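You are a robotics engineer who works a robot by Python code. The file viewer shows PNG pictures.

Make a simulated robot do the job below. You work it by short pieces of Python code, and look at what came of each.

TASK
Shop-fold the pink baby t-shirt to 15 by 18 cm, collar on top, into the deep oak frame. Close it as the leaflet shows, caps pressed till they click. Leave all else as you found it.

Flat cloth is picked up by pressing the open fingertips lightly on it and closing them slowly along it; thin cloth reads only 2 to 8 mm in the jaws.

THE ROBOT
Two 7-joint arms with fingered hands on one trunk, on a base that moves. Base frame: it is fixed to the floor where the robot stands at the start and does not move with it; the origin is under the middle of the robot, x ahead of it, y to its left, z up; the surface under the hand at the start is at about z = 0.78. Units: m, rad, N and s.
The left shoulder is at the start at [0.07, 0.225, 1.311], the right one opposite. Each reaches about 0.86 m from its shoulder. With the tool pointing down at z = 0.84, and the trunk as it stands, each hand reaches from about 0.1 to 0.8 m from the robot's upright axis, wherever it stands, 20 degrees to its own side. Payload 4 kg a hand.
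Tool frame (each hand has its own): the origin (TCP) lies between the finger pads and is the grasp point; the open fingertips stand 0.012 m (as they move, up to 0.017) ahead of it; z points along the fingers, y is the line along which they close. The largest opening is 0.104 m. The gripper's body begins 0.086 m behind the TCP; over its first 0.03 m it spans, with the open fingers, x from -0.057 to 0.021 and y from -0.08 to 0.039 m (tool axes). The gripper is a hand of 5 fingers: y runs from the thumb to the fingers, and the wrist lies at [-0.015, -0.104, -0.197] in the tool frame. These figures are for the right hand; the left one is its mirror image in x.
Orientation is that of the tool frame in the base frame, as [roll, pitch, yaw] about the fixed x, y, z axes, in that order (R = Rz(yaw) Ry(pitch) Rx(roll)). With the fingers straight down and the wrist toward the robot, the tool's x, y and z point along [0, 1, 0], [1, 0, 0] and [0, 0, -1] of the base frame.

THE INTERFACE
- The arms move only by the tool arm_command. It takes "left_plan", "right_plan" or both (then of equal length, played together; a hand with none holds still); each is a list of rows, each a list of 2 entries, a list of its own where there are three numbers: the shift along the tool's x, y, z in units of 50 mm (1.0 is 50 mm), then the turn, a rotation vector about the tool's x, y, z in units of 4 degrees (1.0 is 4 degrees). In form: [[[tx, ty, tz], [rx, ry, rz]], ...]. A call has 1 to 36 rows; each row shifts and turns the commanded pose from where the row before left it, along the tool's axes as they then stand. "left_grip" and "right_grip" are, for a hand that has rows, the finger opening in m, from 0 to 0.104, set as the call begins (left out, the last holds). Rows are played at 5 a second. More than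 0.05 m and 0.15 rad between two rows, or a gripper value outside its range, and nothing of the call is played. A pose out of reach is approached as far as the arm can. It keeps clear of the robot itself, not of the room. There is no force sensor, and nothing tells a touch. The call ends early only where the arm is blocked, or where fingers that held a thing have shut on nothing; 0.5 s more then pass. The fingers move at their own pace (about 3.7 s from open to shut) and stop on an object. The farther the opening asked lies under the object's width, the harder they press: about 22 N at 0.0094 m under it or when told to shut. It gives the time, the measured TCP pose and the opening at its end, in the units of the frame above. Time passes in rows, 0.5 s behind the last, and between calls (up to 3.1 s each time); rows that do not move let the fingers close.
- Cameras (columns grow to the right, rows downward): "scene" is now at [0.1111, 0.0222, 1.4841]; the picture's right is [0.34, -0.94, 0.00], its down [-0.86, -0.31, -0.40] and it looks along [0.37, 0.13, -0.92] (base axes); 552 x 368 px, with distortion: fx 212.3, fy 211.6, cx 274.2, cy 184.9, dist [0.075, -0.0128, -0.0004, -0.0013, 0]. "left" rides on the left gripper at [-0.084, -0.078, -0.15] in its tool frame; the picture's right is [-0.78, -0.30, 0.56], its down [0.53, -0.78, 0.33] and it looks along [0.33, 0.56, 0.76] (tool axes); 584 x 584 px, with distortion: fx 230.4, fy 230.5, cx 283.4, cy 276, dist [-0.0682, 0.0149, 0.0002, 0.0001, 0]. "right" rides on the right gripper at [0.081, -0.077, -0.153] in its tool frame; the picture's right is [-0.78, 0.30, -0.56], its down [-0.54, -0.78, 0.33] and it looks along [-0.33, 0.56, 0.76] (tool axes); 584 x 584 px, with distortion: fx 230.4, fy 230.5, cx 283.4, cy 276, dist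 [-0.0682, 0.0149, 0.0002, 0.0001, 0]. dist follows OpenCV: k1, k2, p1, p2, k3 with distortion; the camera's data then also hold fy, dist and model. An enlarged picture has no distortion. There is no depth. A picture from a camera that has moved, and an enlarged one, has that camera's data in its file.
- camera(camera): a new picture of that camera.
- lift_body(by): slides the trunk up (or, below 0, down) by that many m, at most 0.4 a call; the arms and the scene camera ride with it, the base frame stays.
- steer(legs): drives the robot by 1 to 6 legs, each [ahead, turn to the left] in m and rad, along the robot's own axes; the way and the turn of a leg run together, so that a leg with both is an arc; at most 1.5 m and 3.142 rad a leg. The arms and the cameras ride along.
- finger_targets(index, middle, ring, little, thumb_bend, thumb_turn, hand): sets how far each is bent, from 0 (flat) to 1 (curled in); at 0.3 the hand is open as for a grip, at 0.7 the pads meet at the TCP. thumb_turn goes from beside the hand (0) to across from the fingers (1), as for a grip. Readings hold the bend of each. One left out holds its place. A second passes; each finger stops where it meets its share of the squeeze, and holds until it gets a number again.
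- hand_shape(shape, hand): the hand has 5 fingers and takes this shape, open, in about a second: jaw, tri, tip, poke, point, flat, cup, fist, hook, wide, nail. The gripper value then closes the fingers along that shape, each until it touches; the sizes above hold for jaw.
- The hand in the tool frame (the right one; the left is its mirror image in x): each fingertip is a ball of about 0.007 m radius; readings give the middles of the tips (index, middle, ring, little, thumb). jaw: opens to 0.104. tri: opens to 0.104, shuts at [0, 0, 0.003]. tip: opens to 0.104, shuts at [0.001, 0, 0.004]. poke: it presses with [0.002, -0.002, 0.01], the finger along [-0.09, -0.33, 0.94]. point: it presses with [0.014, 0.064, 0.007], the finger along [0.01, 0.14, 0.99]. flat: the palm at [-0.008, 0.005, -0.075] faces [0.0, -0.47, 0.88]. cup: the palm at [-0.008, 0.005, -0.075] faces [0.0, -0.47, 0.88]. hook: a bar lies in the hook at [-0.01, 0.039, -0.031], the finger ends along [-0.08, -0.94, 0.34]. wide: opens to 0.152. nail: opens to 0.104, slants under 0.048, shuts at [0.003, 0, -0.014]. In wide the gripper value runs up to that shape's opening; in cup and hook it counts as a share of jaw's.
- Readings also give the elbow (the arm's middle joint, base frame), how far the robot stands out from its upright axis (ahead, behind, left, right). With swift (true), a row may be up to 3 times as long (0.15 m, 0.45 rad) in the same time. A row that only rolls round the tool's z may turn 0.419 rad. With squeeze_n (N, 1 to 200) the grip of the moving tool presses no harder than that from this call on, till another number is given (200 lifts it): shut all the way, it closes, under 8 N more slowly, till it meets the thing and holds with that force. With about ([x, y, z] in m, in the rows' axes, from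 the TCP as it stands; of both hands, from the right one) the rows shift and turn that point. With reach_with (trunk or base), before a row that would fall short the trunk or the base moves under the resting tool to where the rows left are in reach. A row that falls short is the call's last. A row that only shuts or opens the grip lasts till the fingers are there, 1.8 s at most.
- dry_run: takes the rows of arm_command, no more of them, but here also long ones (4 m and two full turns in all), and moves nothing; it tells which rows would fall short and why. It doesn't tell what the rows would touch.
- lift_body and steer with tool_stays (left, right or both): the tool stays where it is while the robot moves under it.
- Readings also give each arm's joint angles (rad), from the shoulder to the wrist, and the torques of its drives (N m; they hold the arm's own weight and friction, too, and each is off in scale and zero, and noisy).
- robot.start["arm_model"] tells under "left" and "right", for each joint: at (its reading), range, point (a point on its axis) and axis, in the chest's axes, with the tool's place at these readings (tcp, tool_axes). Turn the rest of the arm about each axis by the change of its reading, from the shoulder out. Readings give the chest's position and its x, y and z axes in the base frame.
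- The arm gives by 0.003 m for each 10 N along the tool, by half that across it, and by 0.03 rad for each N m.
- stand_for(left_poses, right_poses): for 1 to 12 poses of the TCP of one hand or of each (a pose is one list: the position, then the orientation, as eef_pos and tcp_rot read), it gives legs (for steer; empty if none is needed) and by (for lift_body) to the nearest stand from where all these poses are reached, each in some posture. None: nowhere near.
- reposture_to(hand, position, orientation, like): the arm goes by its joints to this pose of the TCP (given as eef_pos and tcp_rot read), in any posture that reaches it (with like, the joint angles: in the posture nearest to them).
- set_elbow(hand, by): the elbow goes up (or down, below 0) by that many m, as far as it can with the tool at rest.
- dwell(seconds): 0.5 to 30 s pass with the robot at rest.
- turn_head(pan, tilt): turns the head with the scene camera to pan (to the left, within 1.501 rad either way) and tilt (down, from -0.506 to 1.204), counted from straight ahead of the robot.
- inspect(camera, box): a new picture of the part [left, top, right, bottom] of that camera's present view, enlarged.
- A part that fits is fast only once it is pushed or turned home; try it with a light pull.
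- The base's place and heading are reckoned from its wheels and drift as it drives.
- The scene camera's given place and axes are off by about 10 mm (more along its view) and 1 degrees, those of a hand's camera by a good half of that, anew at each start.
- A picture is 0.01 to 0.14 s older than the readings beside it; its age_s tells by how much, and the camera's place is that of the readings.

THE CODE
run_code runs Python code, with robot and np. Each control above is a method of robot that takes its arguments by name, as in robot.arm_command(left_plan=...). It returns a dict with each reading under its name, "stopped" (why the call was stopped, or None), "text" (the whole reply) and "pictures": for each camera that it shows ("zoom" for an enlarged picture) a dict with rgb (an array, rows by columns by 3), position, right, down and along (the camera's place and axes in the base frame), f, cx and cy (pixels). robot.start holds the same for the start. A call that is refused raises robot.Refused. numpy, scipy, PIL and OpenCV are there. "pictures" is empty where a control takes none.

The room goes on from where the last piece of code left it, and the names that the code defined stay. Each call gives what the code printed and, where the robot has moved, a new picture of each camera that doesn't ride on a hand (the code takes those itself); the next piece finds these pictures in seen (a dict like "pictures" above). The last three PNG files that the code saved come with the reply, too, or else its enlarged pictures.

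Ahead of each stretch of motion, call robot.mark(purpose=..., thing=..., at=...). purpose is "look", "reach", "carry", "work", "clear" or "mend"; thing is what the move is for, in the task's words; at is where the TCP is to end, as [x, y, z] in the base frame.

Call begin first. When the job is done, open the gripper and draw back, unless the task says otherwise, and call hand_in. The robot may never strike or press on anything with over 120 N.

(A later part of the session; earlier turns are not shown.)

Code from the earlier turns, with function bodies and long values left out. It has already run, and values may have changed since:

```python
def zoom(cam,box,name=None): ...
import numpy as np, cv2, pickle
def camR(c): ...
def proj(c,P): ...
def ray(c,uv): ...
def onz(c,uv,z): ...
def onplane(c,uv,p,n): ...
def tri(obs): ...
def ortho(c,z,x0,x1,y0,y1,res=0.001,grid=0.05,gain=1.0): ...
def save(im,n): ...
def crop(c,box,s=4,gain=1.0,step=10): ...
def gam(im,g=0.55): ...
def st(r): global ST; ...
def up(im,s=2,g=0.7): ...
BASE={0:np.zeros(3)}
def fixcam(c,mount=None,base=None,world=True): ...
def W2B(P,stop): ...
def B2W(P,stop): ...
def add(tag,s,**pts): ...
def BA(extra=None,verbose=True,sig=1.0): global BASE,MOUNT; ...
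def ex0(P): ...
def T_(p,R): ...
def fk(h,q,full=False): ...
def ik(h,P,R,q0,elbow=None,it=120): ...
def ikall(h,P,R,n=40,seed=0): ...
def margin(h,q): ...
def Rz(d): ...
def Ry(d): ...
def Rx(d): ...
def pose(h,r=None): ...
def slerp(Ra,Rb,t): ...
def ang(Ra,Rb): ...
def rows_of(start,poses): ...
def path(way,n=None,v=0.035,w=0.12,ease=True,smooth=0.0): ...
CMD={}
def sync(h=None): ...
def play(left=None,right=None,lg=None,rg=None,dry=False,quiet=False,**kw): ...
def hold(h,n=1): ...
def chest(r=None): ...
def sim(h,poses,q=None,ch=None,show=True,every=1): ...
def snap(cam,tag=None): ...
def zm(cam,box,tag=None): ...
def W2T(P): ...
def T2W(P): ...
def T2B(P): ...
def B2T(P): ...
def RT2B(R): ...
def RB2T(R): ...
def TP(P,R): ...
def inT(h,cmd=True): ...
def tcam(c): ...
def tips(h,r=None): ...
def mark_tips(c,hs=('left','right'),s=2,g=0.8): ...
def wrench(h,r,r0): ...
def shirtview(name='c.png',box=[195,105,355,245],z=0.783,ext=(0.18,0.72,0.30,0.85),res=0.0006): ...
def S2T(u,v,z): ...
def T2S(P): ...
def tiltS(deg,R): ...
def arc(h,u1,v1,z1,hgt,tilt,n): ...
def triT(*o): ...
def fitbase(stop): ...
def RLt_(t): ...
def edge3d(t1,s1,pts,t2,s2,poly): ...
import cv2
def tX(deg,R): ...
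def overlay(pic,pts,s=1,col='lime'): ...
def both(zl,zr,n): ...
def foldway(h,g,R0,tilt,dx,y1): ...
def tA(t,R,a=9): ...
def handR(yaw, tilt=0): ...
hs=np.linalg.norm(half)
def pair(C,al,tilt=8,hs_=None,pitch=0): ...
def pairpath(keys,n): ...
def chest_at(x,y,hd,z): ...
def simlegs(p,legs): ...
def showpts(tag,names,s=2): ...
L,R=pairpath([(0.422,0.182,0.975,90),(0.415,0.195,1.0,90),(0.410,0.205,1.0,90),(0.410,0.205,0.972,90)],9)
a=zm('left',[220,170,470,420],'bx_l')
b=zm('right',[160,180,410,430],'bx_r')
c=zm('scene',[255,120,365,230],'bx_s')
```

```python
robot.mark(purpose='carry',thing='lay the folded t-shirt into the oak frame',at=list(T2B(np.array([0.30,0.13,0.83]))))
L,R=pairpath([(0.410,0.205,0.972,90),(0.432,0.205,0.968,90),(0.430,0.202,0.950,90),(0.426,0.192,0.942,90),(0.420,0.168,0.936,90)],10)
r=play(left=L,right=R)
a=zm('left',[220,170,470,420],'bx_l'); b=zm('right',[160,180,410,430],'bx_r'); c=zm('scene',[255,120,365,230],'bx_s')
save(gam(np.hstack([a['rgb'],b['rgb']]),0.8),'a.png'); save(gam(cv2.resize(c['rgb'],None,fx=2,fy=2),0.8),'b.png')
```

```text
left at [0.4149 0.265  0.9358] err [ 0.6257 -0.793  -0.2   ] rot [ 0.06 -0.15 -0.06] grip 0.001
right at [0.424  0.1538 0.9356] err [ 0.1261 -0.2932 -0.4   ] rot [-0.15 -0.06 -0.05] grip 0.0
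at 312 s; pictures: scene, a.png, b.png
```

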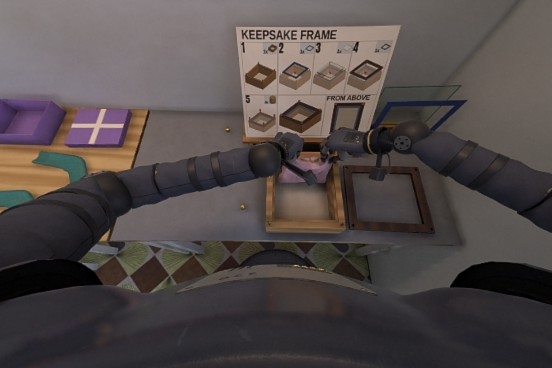

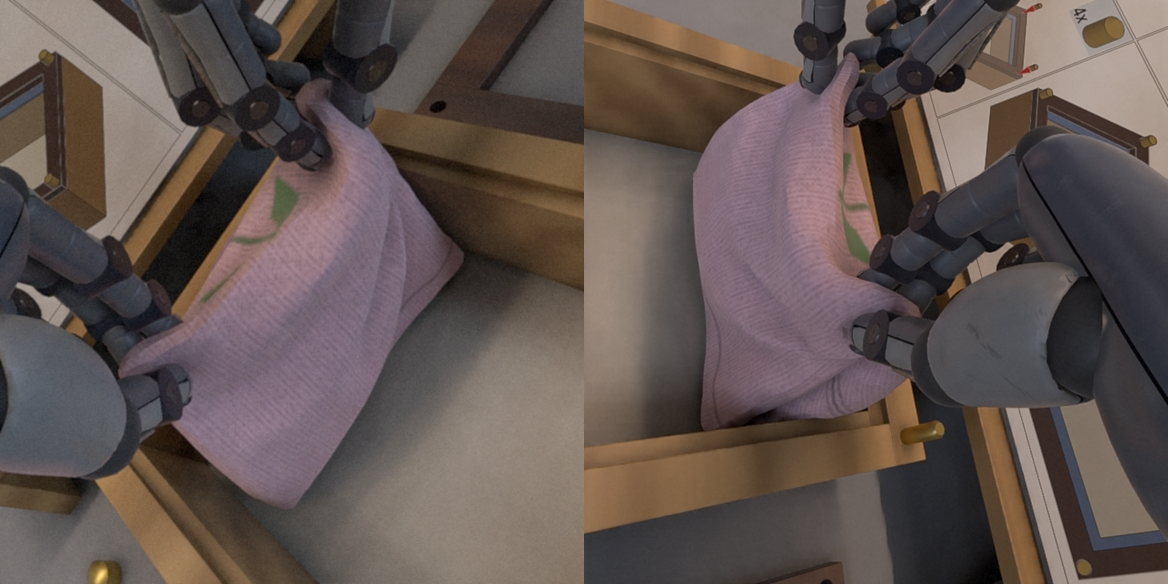

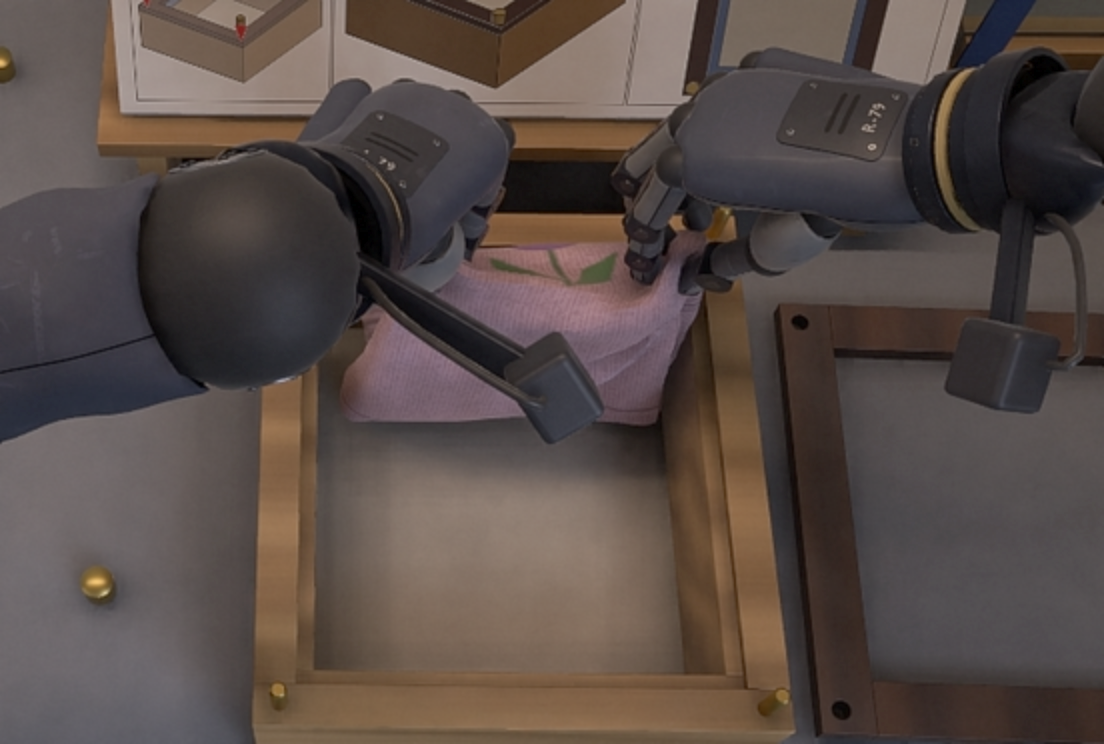

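```python
L,R=pairpath([(0.420,0.168,0.936,90),(0.392,0.167,0.933,90),(0.372,0.167,0.920,90),(0.345,0.168,0.892,90)],8)
r=play(left=L,right=R)
a=zm('left',[200,150,470,420],'bx_l'); b=zm('right',[160,160,430,430],'bx_r'); c=zm('scene',[255,130,365,240],'bx_s')
save(gam(np.hstack([a['rgb'],b['rgb']]),0.8),'a.png'); save(gam(cv2.resize(c['rgb'],None,fx=2,fy=2),0.8),'b.png')
```

```text
left at [0.3399 0.259  0.8919] err [ 0.3503 -0.3711 -0.1   ] rot [-0.07 -0.16 -0.06] grip 0.001
right at [0.3491 0.1475 0.892 ] err [-0.0494 -0.1713  0.    ] rot [-0.15 -0.06 -0.05] grip 0.0
at 315 s; pictures: scene, a.png, b.png
```

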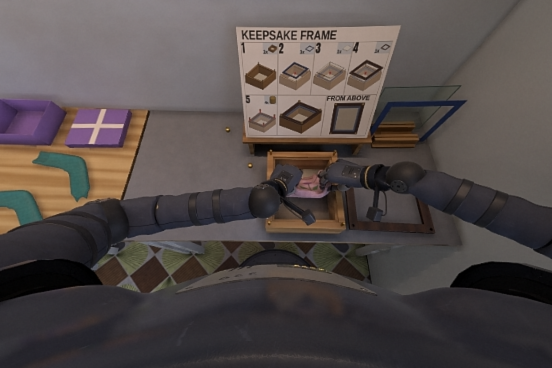

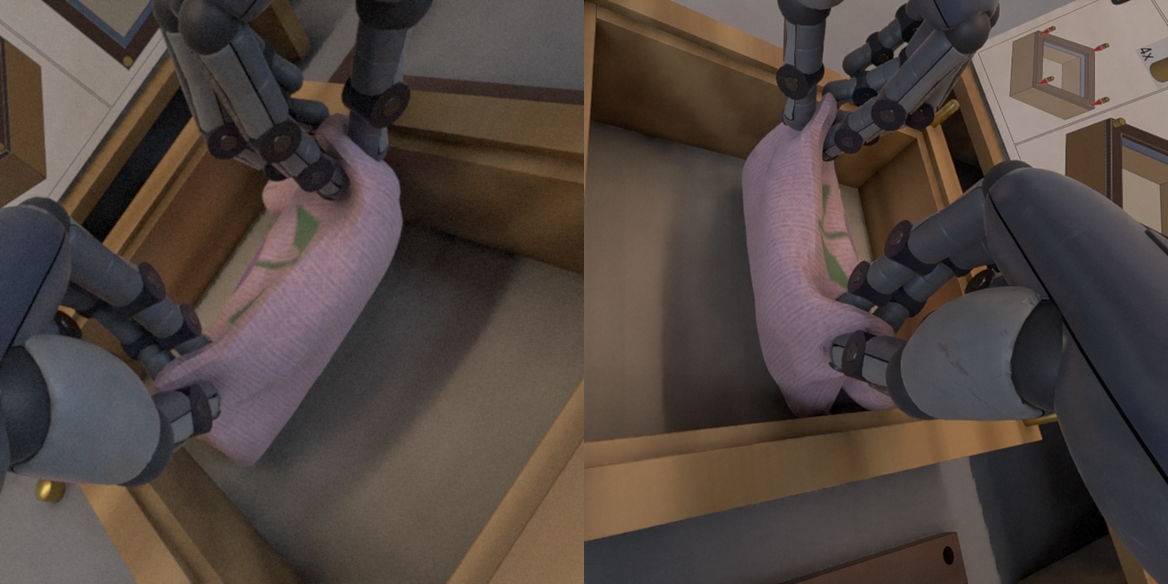

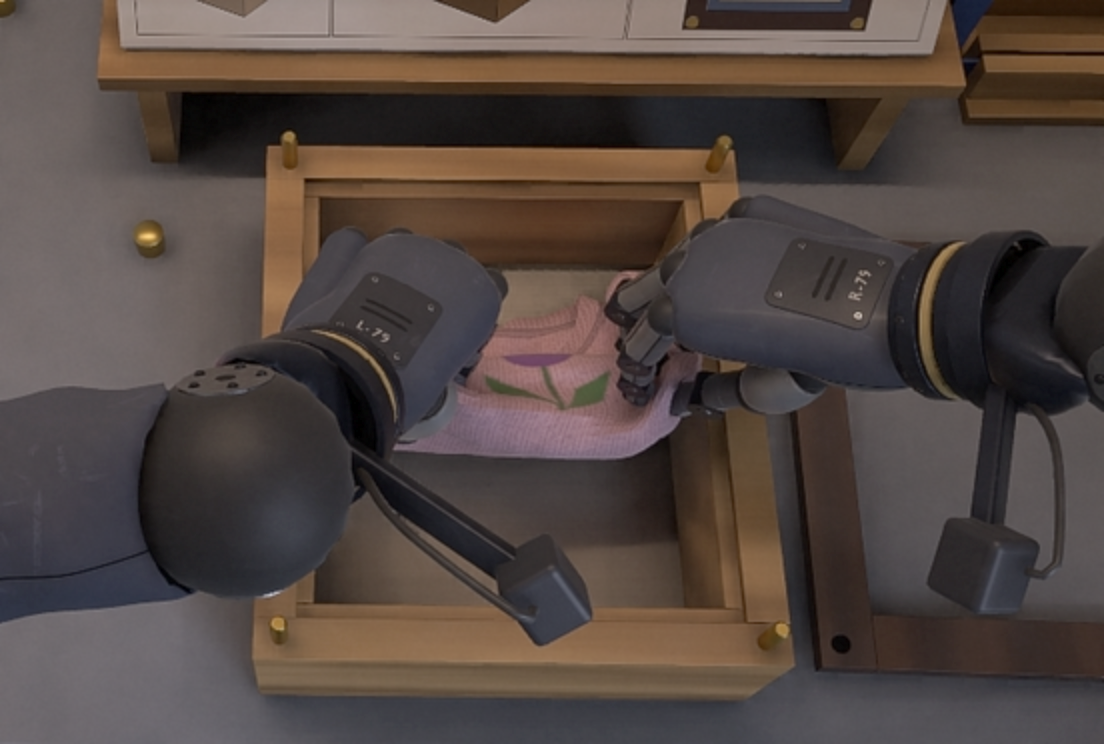

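```python
L,R=pairpath([(0.345,0.168,0.892,90,8,hs),(0.322,0.172,0.865,90,4,0.054),(0.306,0.180,0.842,90,0,0.052)],7)
r=play(left=L,right=R)
a=zm('left',[180,130,490,440],'bx_l'); b=zm('right',[140,140,450,450],'bx_r'); c=zm('scene',[255,140,365,240],'bx_s')
save(gam(np.hstack([a['rgb'],b['rgb']]),0.8),'a.png'); save(gam(cv2.resize(c['rgb'],None,fx=2,fy=2),0.8),'b.png')
for h in ['left','right']: print(h,np.round([B2T(t) for t in tips(h)],4))
```

```text
left at [0.3001 0.2635 0.8418] err [ 0.0873 -0.4467 -0.2   ] rot [-0.07  0.13 -0.06] grip 0.0008
right at [0.3088 0.16   0.8421] err [-0.1178 -0.3287  0.1   ] rot [ 0.08 -0.04 -0.17] grip 0.0
left [[0.3114 0.2213 0.8364]
 [0.3194 0.2363 0.8376]
 [0.3209 0.2557 0.8421]
 [0.3293 0.2676 0.8535]
 [0.298  0.2357 0.8388]]
right [[0.3057 0.1414 0.837 ]
 [0.3214 0.1326 0.8377]
 [0.3316 0.1164 0.8425]
 [0.346  0.1121 0.8538]
 [0.3027 0.1236 0.8388]]
at 316 s; pictures: scene, a.png, b.png
```

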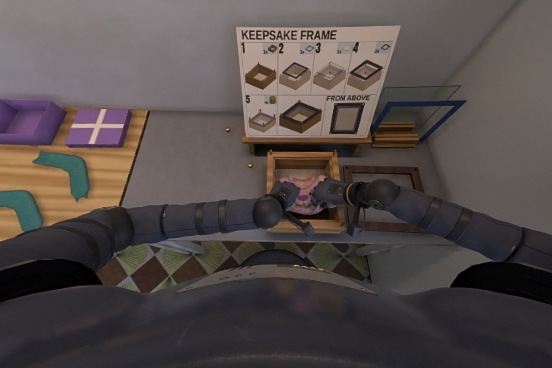

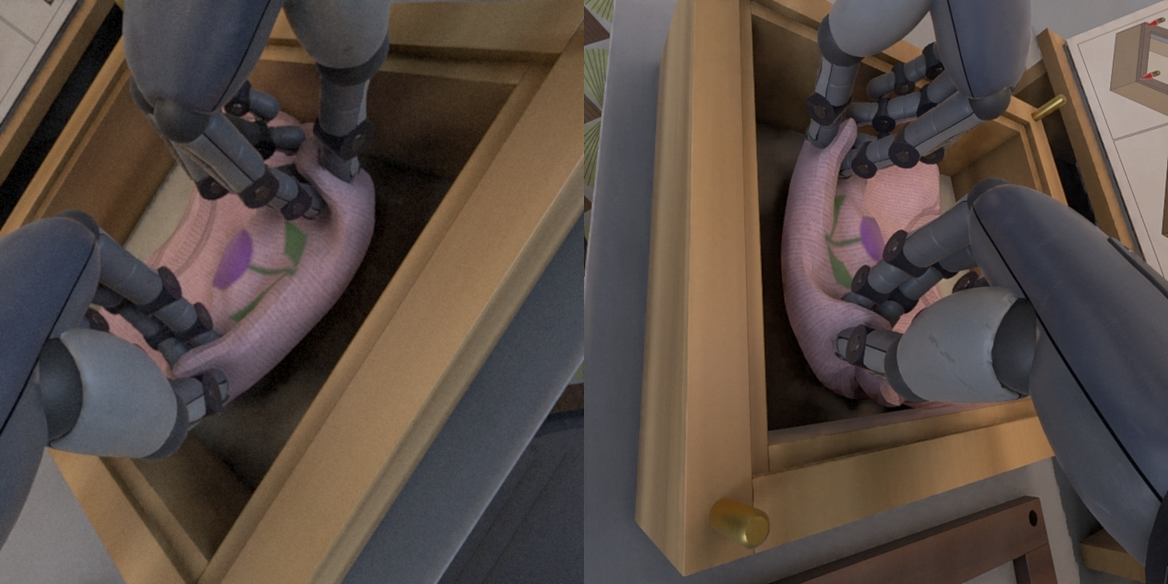

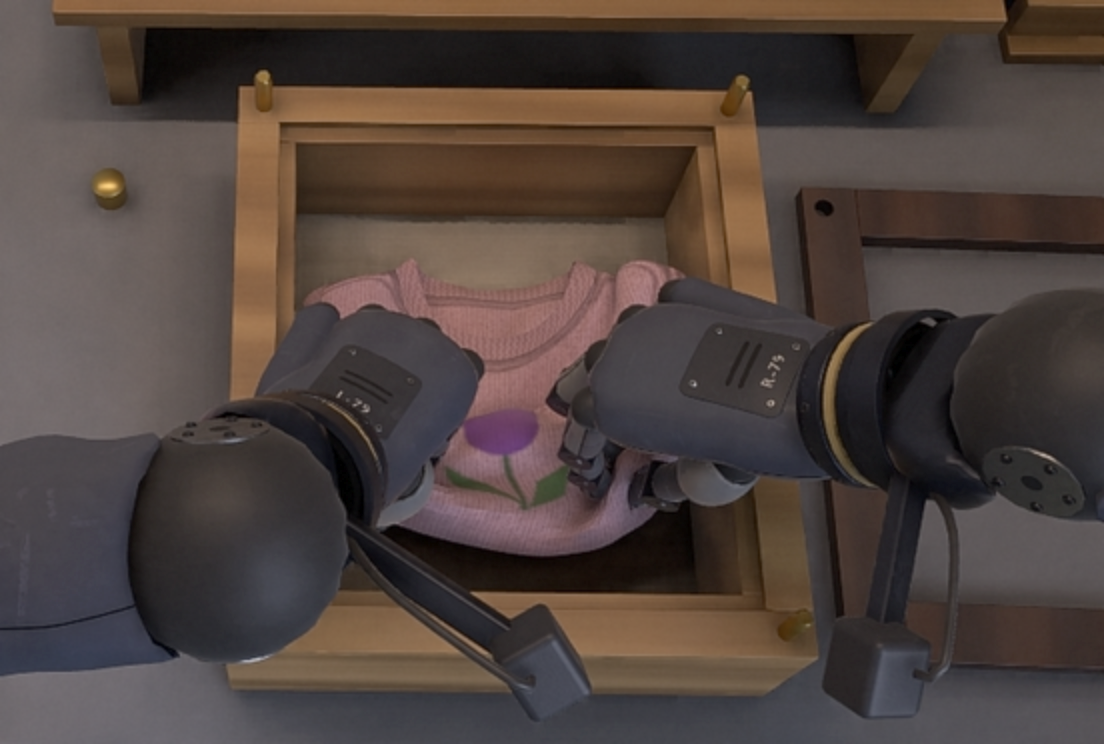

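```python
c=zm('scene',[268,165,342,222],'bx_s2')
save(gam(ortho(tcam(c),0.80,0.24,0.48,0.06,0.30,res=0.0003),0.8),'c.png')
a=zm('left',[220,150,370,340],'bx_l2'); b=zm('right',[270,190,400,400],'bx_r2')
save(gam(a['rgb'],0.8),'a.png'); save(gam(b['rgb'],0.8),'b.png')
```

```text
at 316 s; pictures: c.png, a.png, b.png
```

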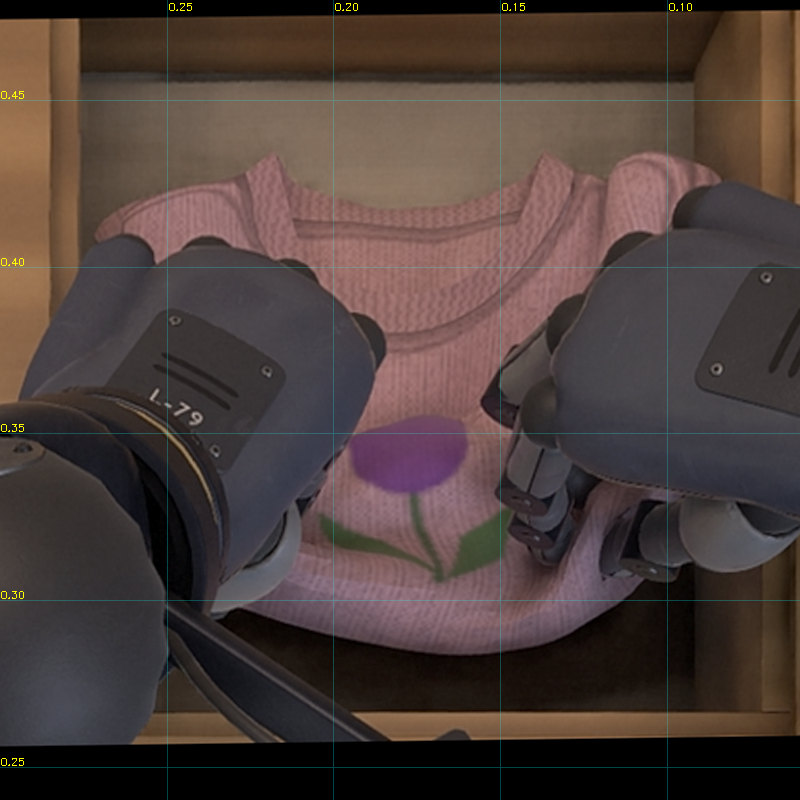

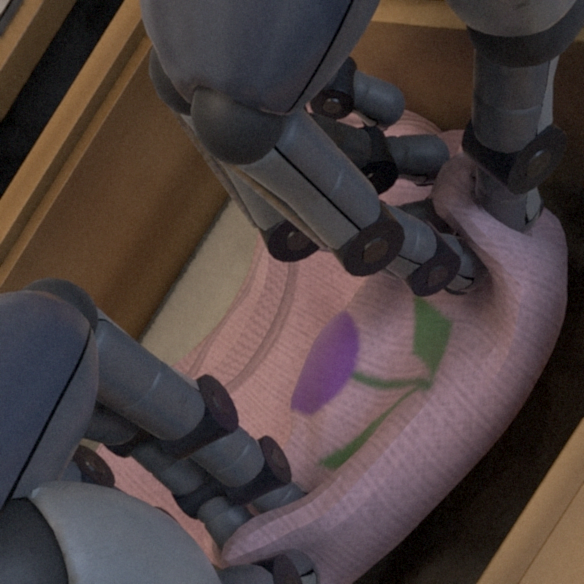

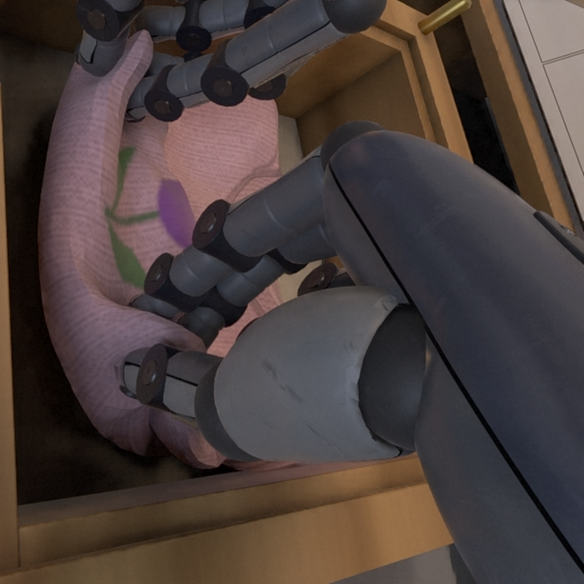

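```python
robot.mark(purpose='mend',thing='t-shirt back to the table to tuck the sleeves in again',at=list(T2B(np.array([0.445,0.47,0.82]))))
L,R=pairpath([(0.306,0.180,0.842,90,0,0.052),(0.335,0.182,0.90,90,3,0.055),(0.375,0.186,0.99,90,5,0.056),(0.395,0.21,1.09,90,5,0.056),(0.43,0.42,1.09,80,5,0.056)],22)
_=sim('left',L,every=7); _=sim('right',R,every=7)
play(left=L,right=R,dry=True)
r=play(left=L,right=R)
```

```text
0 e0.000 [ 0.47  0.39 -1.47  1.89 -0.06 -1.2   1.07] elb [0.143 0.623 1.072] wr [0.214 0.322 1.05 ]
7 e0.000 [ 0.7   0.42 -1.3   2.14  0.22 -1.41  0.96] elb [0.2   0.641 1.117] wr [0.264 0.345 1.186]
14 e0.000 [ 0.82  0.77 -1.01  2.3   0.68 -1.33  0.71] elb [0.177 0.738 1.188] wr [0.297 0.466 1.277]
21 e0.000 [ 0.77  1.15 -0.9   2.18  1.09 -0.96  0.28] elb [0.094 0.809 1.253] wr [0.32  0.597 1.277]
0 e0.000 [ 0.21  0.93 -1.01  1.99  0.78 -0.65 -0.17] elb [ 0.128 -0.193  1.147] wr [0.286 0.057 1.05 ]
7 e0.000 [ 0.49  1.02 -0.89  2.16  1.09 -0.86 -0.15] elb [ 0.174 -0.206  1.191] wr [0.344 0.054 1.187]
14 e0.000 [ 0.79  0.64 -0.94  2.18  0.92 -1.26  0.24] elb [ 0.27  -0.108  1.166] wr [0.355 0.17  1.277]
21 e0.000 [ 0.88  0.25 -1.08  1.96  0.65 -1.38  0.47] elb [0.31  0.016 1.15 ] wr [0.348 0.297 1.277]
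every row is in reach
left fingertips at the last pose, as now bent (base frame): [[0.417, 0.508, 1.085], [0.427, 0.522, 1.086], [0.43, 0.54, 1.09], [0.438, 0.552, 1.102], [0.405, 0.523, 1.086]]
right fingertips at the last pose, as now bent (base frame): [[0.404, 0.42, 1.086], [0.419, 0.41, 1.086], [0.428, 0.393, 1.09], [0.44, 0.386, 1.102], [0.399, 0.403, 1.086]]
left at [0.4131 0.5183 1.09  ] err [0.674  0.6468 0.    ] rot [-0.28  0.1   0.14] grip 0.0008
right at [0.4022 0.4076 1.0904] err [-0.2932  1.5054  0.4   ] rot [-0.08  0.05  0.03] grip 0.0
at 322 s; pictures: scene
```

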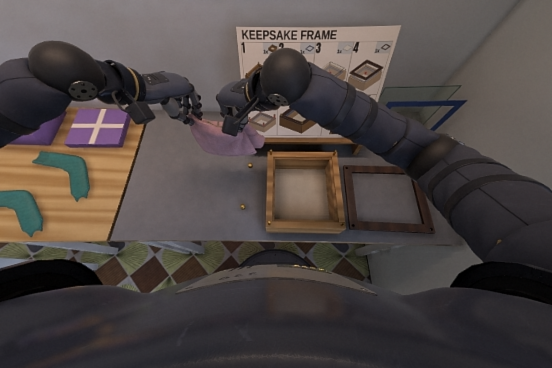

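```python
r=robot.steer(legs=[[0.0,np.radians(10)]]); st(r); print(r['stopped'])
r=robot.lift_body(by=-0.07); st(r); print(r['stopped'])
STOP=4; BASE[4]=BASE[3].copy(); sync()
c=zm('scene',[285,140,400,255],'s4box'); 
save(showpts('s4box',['pinFL','pinFR','pinNL','pinNR','rebNL','rebNR','rebFR','rebFL','boxNR']),'a.png')
a=snap('left'); b=snap('right')
save(gam(np.hstack([a['rgb'],b['rgb']]),0.8),'b.png')
print(inT('left')[0],inT('right')[0])
```

```text
None
None
pinFL 273 -6
pinFR 740 65
pinNL 189 495
pinNR 734 594
rebNL 207 489
rebNR 693 579
rebFR 703 107
rebFL 282 42
boxNR 740 633
[0.4002 0.5502 1.0201] [0.3985 0.44   1.0206]
at 327 s; pictures: scene, a.png, b.png
```

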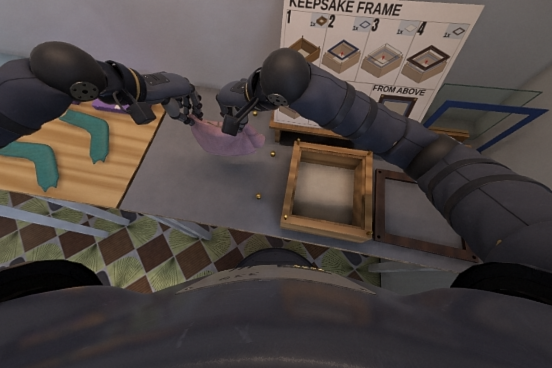

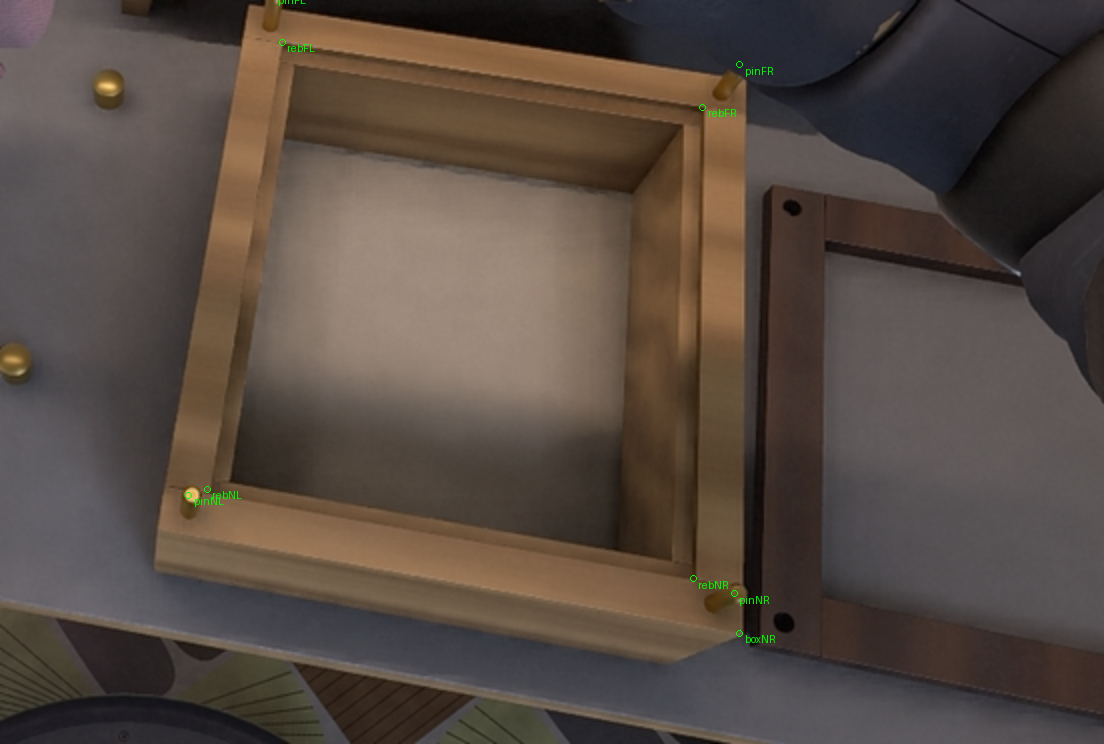

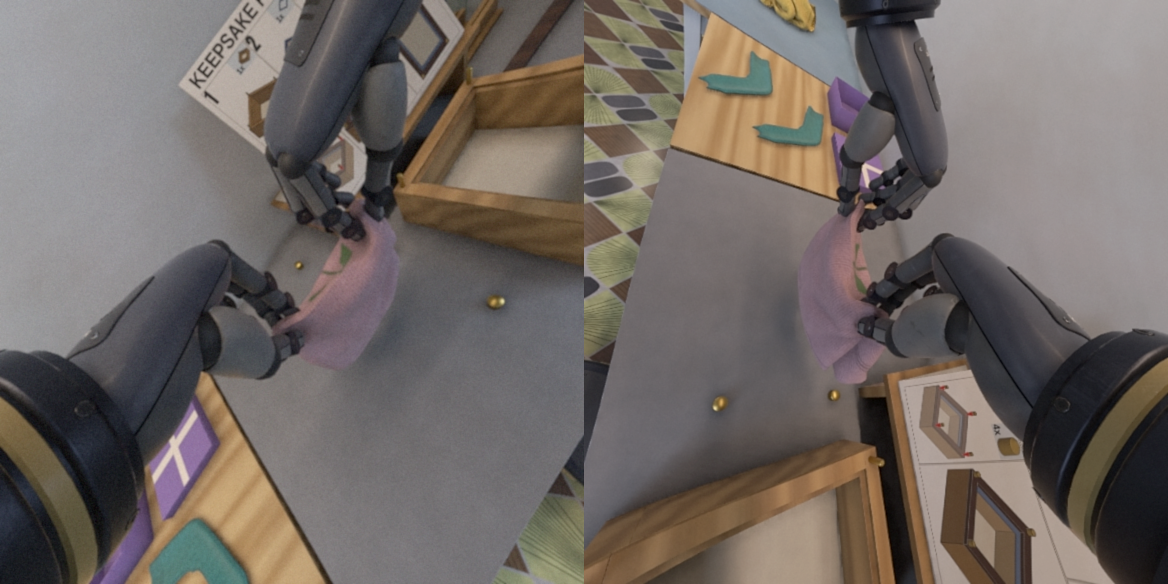

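```python
add('s4box',2,pinNL=(191,495),pinNR=(738,593),rebNL=(209,488),rebNR=(696,577),rebFR=(704,106),rebFL=(282,41),boxNR=(744,634),holeFL=(792,208),holeNL=(783,622))
fitbase(4)
Cn=(inT('left')[0]+inT('right')[0])/2; hv=inT('left')[0]-inT('right')[0]; aln=np.degrees(np.arctan2(hv[1],hv[0])); print(Cn,aln)
keys=[(Cn[0],Cn[1],Cn[2],aln,5,0.056),(0.48,0.535,1.0,90,5,0.056),(0.578,0.537,0.968,90,8,0.056),(0.576,0.537,0.943,90,8,0.056),(0.565,0.537,0.929,90,8,0.056),(0.538,0.537,0.923,90,8,0.056),(0.492,0.537,0.876,90,8,0.056),(0.452,0.537,0.83,90,8,0.056),(0.43,0.537,0.803,90,8,0.056)]
L,R=pairpath(keys,26)
_=sim('left',L,every=5); _=sim('right',R,every=5)
play(left=L,right=R,dry=True)
```

```text
base [-0.0156 -0.0052 -0.0118] rms 0.5731722361361475
[0.3993 0.496  1.0204] 89.10547804692912
0 e0.000 [ 0.79  1.14 -0.91  2.14  1.12 -0.95  0.24] elb [0.007 0.823 1.181] wr [0.27  0.658 1.206]
5 e0.000 [ 0.84  1.03 -0.93  1.89  1.19 -0.94  0.06] elb [0.04  0.812 1.167] wr [0.324 0.69  1.191]
10 e0.000 [ 0.92  0.8  -0.95  1.51  1.24 -0.88 -0.16] elb [0.103 0.779 1.143] wr [0.405 0.709 1.158]
15 e0.000 [ 0.79  0.83 -0.97  1.52  1.21 -0.75 -0.19] elb [0.08  0.779 1.123] wr [0.381 0.708 1.098]
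20 e0.000 [ 0.6   0.92 -0.99  1.62  1.11 -0.57 -0.14] elb [0.03  0.786 1.109] wr [0.319 0.703 1.031]
25 e0.000 [ 0.47  0.94 -1.01  1.63  1.05 -0.44 -0.12] elb [0.003 0.785 1.1  ] wr [0.279 0.699 0.984]
0 e0.000 [ 0.89  0.24 -1.08  1.93  0.66 -1.36  0.46] elb [0.35  0.081 1.082] wr [0.346 0.366 1.206]
5 e0.000 [ 0.94  0.17 -1.07  1.65  0.72 -1.22  0.31] elb [0.357 0.108 1.094] wr [0.404 0.399 1.191]
10 e0.000 [ 0.99  0.11 -1.04  1.28  0.84 -1.    0.04] elb [0.362 0.129 1.108] wr [0.489 0.408 1.158]
15 e0.000 [ 0.88  0.12 -1.08  1.29  0.76 -0.9   0.06] elb [0.342 0.12  1.077] wr [0.466 0.405 1.098]
20 e0.000 [ 0.71  0.14 -1.14  1.39  0.56 -0.83  0.18] elb [0.306 0.104 1.035] wr [0.404 0.399 1.031]
25 e0.000 [ 0.59  0.13 -1.17  1.39  0.43 -0.76  0.23] elb [0.276 0.099 1.011] wr [0.364 0.396 0.984]
every row is in reach
left fingertips at the last pose, as now bent (base frame): [[0.398, 0.624, 0.799], [0.405, 0.64, 0.8], [0.405, 0.658, 0.803], [0.41, 0.672, 0.815], [0.384, 0.637, 0.798]]
right fingertips at the last pose, as now bent (base frame): [[0.401, 0.536, 0.799], [0.417, 0.529, 0.799], [0.429, 0.513, 0.803], [0.442, 0.508, 0.815], [0.4, 0.518, 0.798]]
at 327 s; pictures: scene
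```

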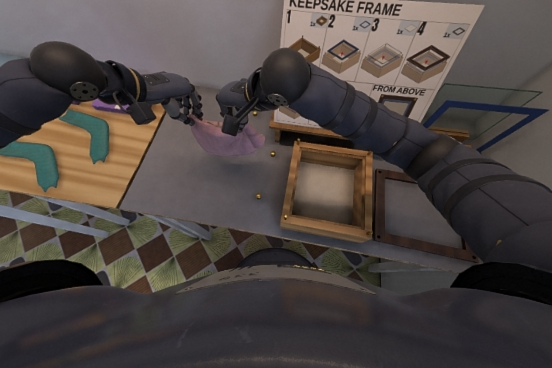

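```python
r=play(left=L,right=R)
a=snap('left'); b=snap('right')
save(gam(np.hstack([a['rgb'],b['rgb']]),0.8),'b.png')
shirtview(box=[160,85,300,215],z=0.79,ext=(0.18,0.68,0.34,0.74),res=0.0005)
```

```text
left at [0.3923 0.6335 0.8033] err [-0.4075  0.17    0.3   ] rot [-0.05 -0.1   0.01] grip 0.0008
right at [0.4022 0.5219 0.803 ] err [-0.1798  0.1516 -0.    ] rot [-0.05 -0.1  -0.04] grip 0.0
at 333 s; pictures: scene, b.png, c.png
```

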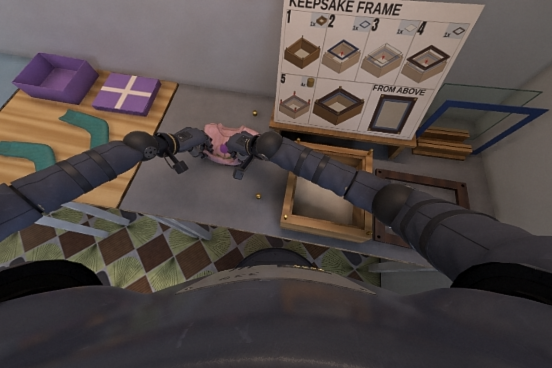

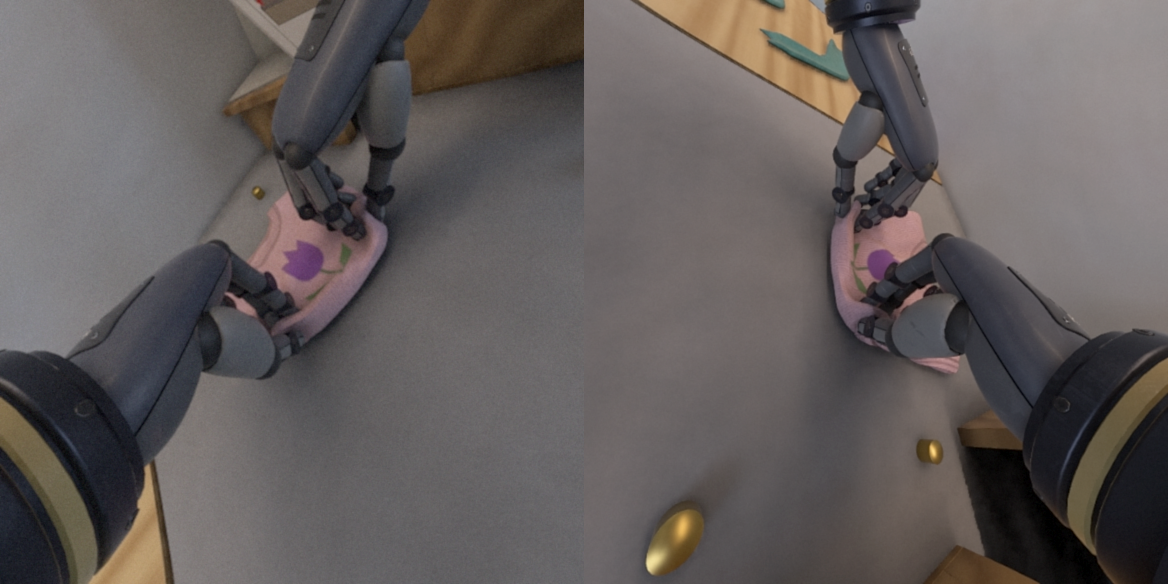

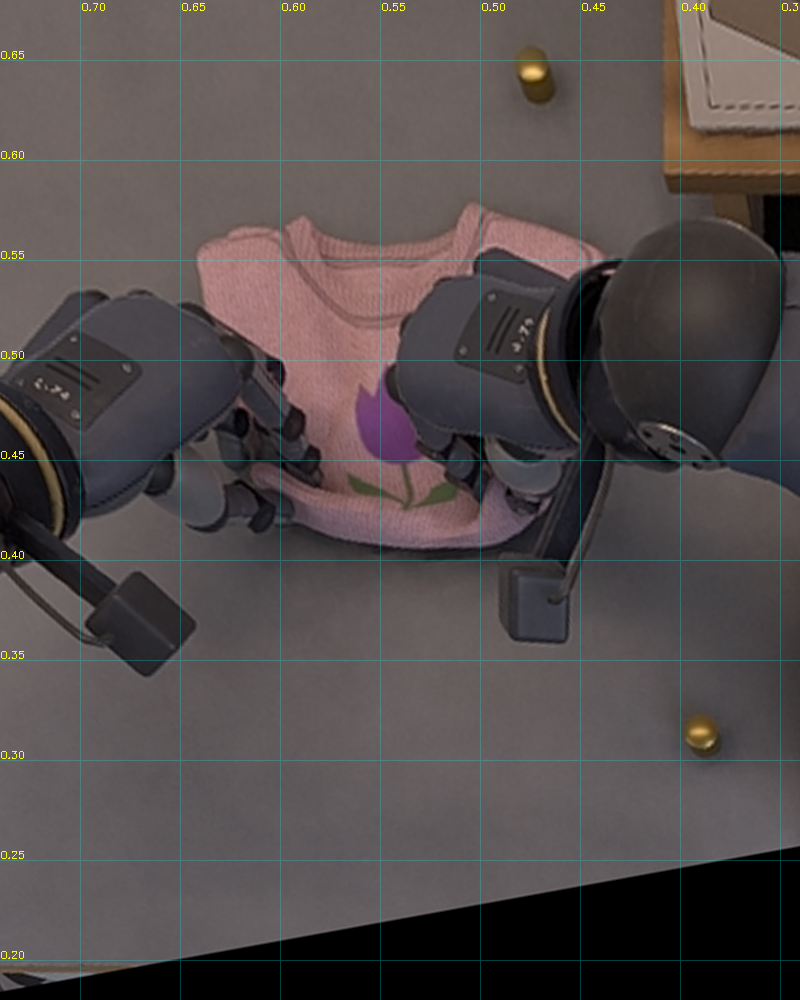

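```python
Pl,Rl=inT('left'); Pr,Rr=inT('right')
robot.mark(purpose='mend',thing='shoulders of the t-shirt, to open the half fold',at=list(T2B(np.array([0.54,0.46,0.83]))))
r=play(left=path([CMD['left'],TP(Pl+[0,0,0.003],Rl)],n=6),right=path([CMD['right'],TP(Pr+[0,0,0.003],Rr)],n=6),lg=0.036,rg=0.036)
RLu=handR(-28,0); RRu=handR(28,0)
pl=path([CMD['left'],TP(Pl+[0.0,0.002,0.035],Rl),TP(np.array([0.47,0.615,0.85]),RLu),TP(np.array([0.535,0.625,0.835]),RLu)],n=12)
pr=path([CMD['right'],TP(Pr+[0.0,-0.002,0.035],Rr),TP(np.array([0.47,0.465,0.85]),handR(45,0)),TP(np.array([0.535,0.458,0.835]),RRu)],n=12)
r=play(left=pl,right=pr,lg=0.028,rg=0.028)
a=snap('left','u_l'); b=snap('right','u_r')
save(gam(np.hstack([a['rgb'],b['rgb']]),0.8),'b.png')
shirtview(box=[160,85,300,215],z=0.79,ext=(0.33,0.66,0.38,0.72),res=0.0004)
```

```text
left at [0.392  0.6342 0.805 ] err [-0.7075  0.87   -1.    ] rot [0.   0.   0.01] grip 0.0364
right at [0.4022 0.5217 0.8048] err [-0.1798 -0.0484 -1.2   ] rot [-0.18 -0.11  0.08] grip 0.0368
left at [0.4937 0.6743 0.8341] err [-0.8518  0.0218 -0.9   ] rot [-0.13  0.28 -0.15] grip 0.0276
right at [0.5095 0.5081 0.8347] err [ 0.5262  0.1979 -0.3   ] rot [-0.05  0.08 -0.23] grip 0.0272
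at 338 s; pictures: scene, b.png, c.png
```

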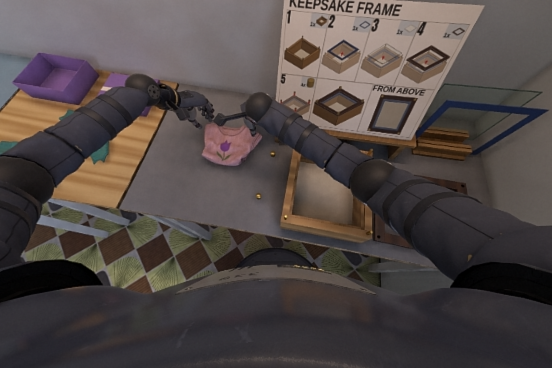

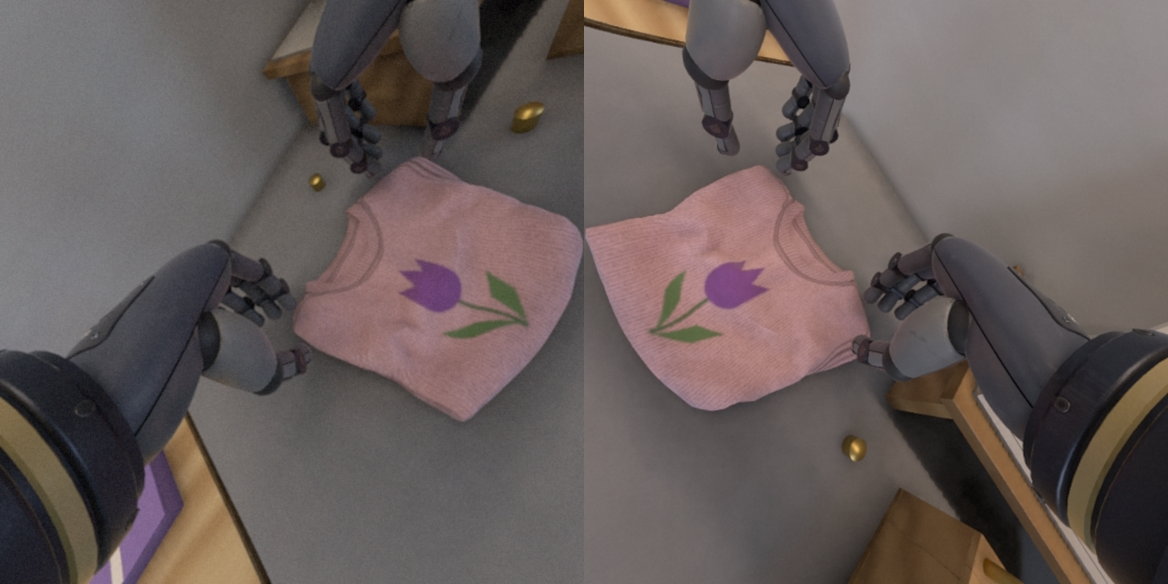

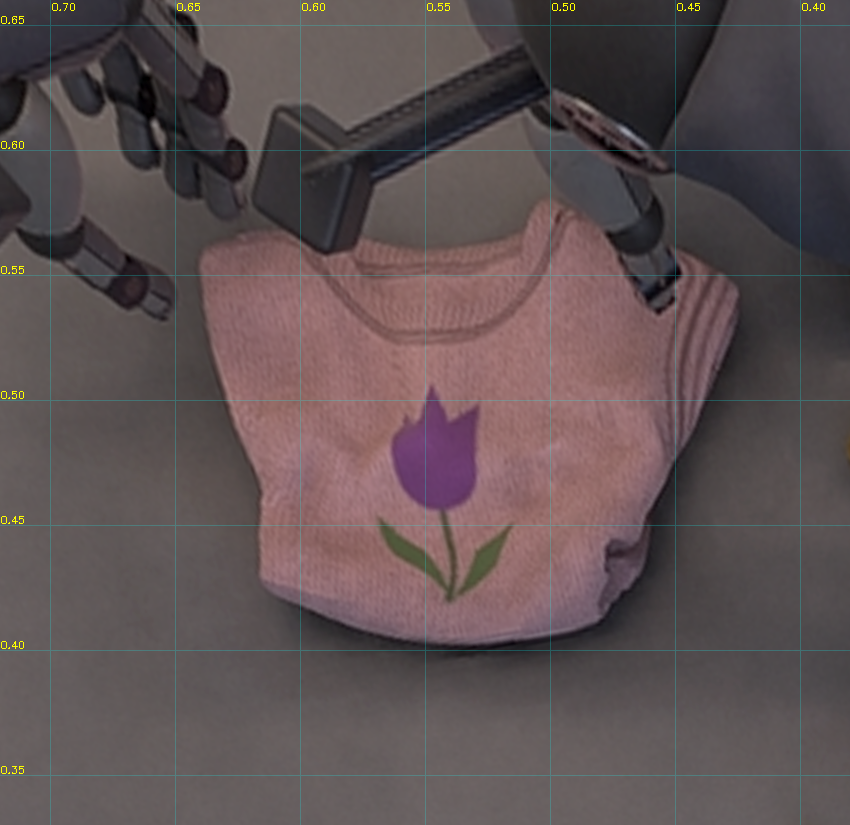

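```python
gL=np.array([0.539,0.616]); gR=np.array([0.537,0.462]); RLp=RLu; RRp=RRu
r0=both(0.812,0.812,4)
r1=both(0.7965,0.7965,3)
for h in ['left','right']: print(h,wrench(h,r1,r0).round(1),inT(h,False)[0].round(4),np.round([B2T(t)[2] for t in tips(h)],4))
a=zm('left',[220,220,420,420],'shzl'); b=zm('right',[170,220,370,420],'shzr')
save(gam(np.hstack([a['rgb'],b['rgb']]),0.8),'a.png')
```

```text
left at [0.4992 0.6658 0.8109] err [-0.114   0.1428 -1.1   ] rot [-0.13  0.28 -0.15] grip 0.0276
right at [0.5109 0.5119 0.8106] err [ 0.2791 -0.1599 -1.4   ] rot [-0.15  0.01 -0.05] grip 0.0272
left at [0.4983 0.6663 0.7972] err [-1.014   0.6428  0.7   ] rot [-0.17  0.17 -0.15] grip 0.0276
right at [0.5107 0.5122 0.798 ] err [0.0791 0.1401 1.5   ] rot [ 0.05 -0.08  0.06] grip 0.0276
left [-1.2  0.9  3.8] [0.538  0.6167 0.7972] [0.7926 0.7929 0.7976 0.8106 0.7945]
right [-1.2  0.3  3.7] [0.5371 0.4621 0.798 ] [0.7944 0.7937 0.7982 0.8096 0.7956]
at 340 s; pictures: scene, a.png
```

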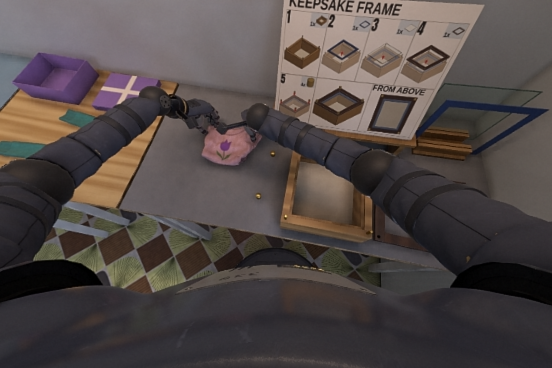

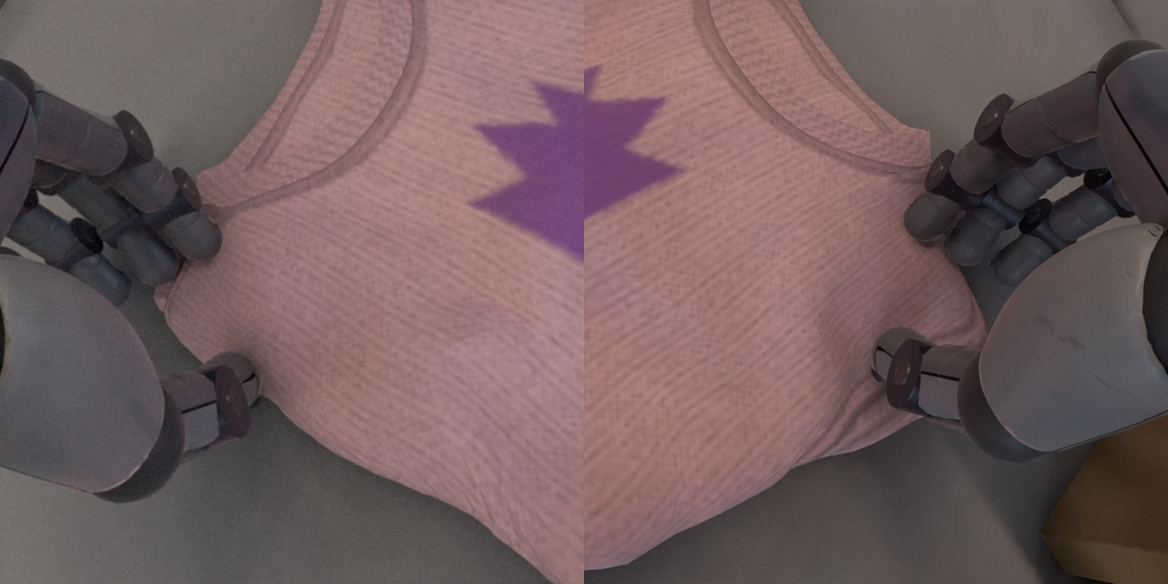

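```python
r3=play(left=[TP(np.r_[gL,0.7958],RLp)]*8,right=hold('right',8),lg=0,rg=0,squeeze_n=10)
gL=gL+[-0.012,0]; gR=gR+[-0.012,0]
r4=both(0.845,0.845,5)
a=snap('left','u_l'); b=snap('right','u_r')
save(gam(np.hstack([a['rgb'],b['rgb']]),0.8),'b.png')
c=zm('scene',[185,100,280,180]); save(gam(cv2.resize(c['rgb'],None,fx=2,fy=2),0.8),'a.png')
```

```text
left at [0.4985 0.666  0.7978] err [-0.814   0.3428  2.    ] rot [-0.2   0.11 -0.15] grip 0.0
right at [0.5112 0.5116 0.7981] err [ 0.5791 -0.4599  1.6   ] rot [ 0.05 -0.08 -0.05] grip 0.0
left at [0.4866 0.6652 0.8442] err [-0.7589  0.5791 -0.8   ] rot [ 0.04  0.08 -0.03] grip 0.0
right at [0.499  0.5101 0.8441] err [ 0.3343 -0.9236 -0.9   ] rot [-0.15  0.01 -0.05] grip 0.0
at 346 s; pictures: scene, b.png, a.png
```

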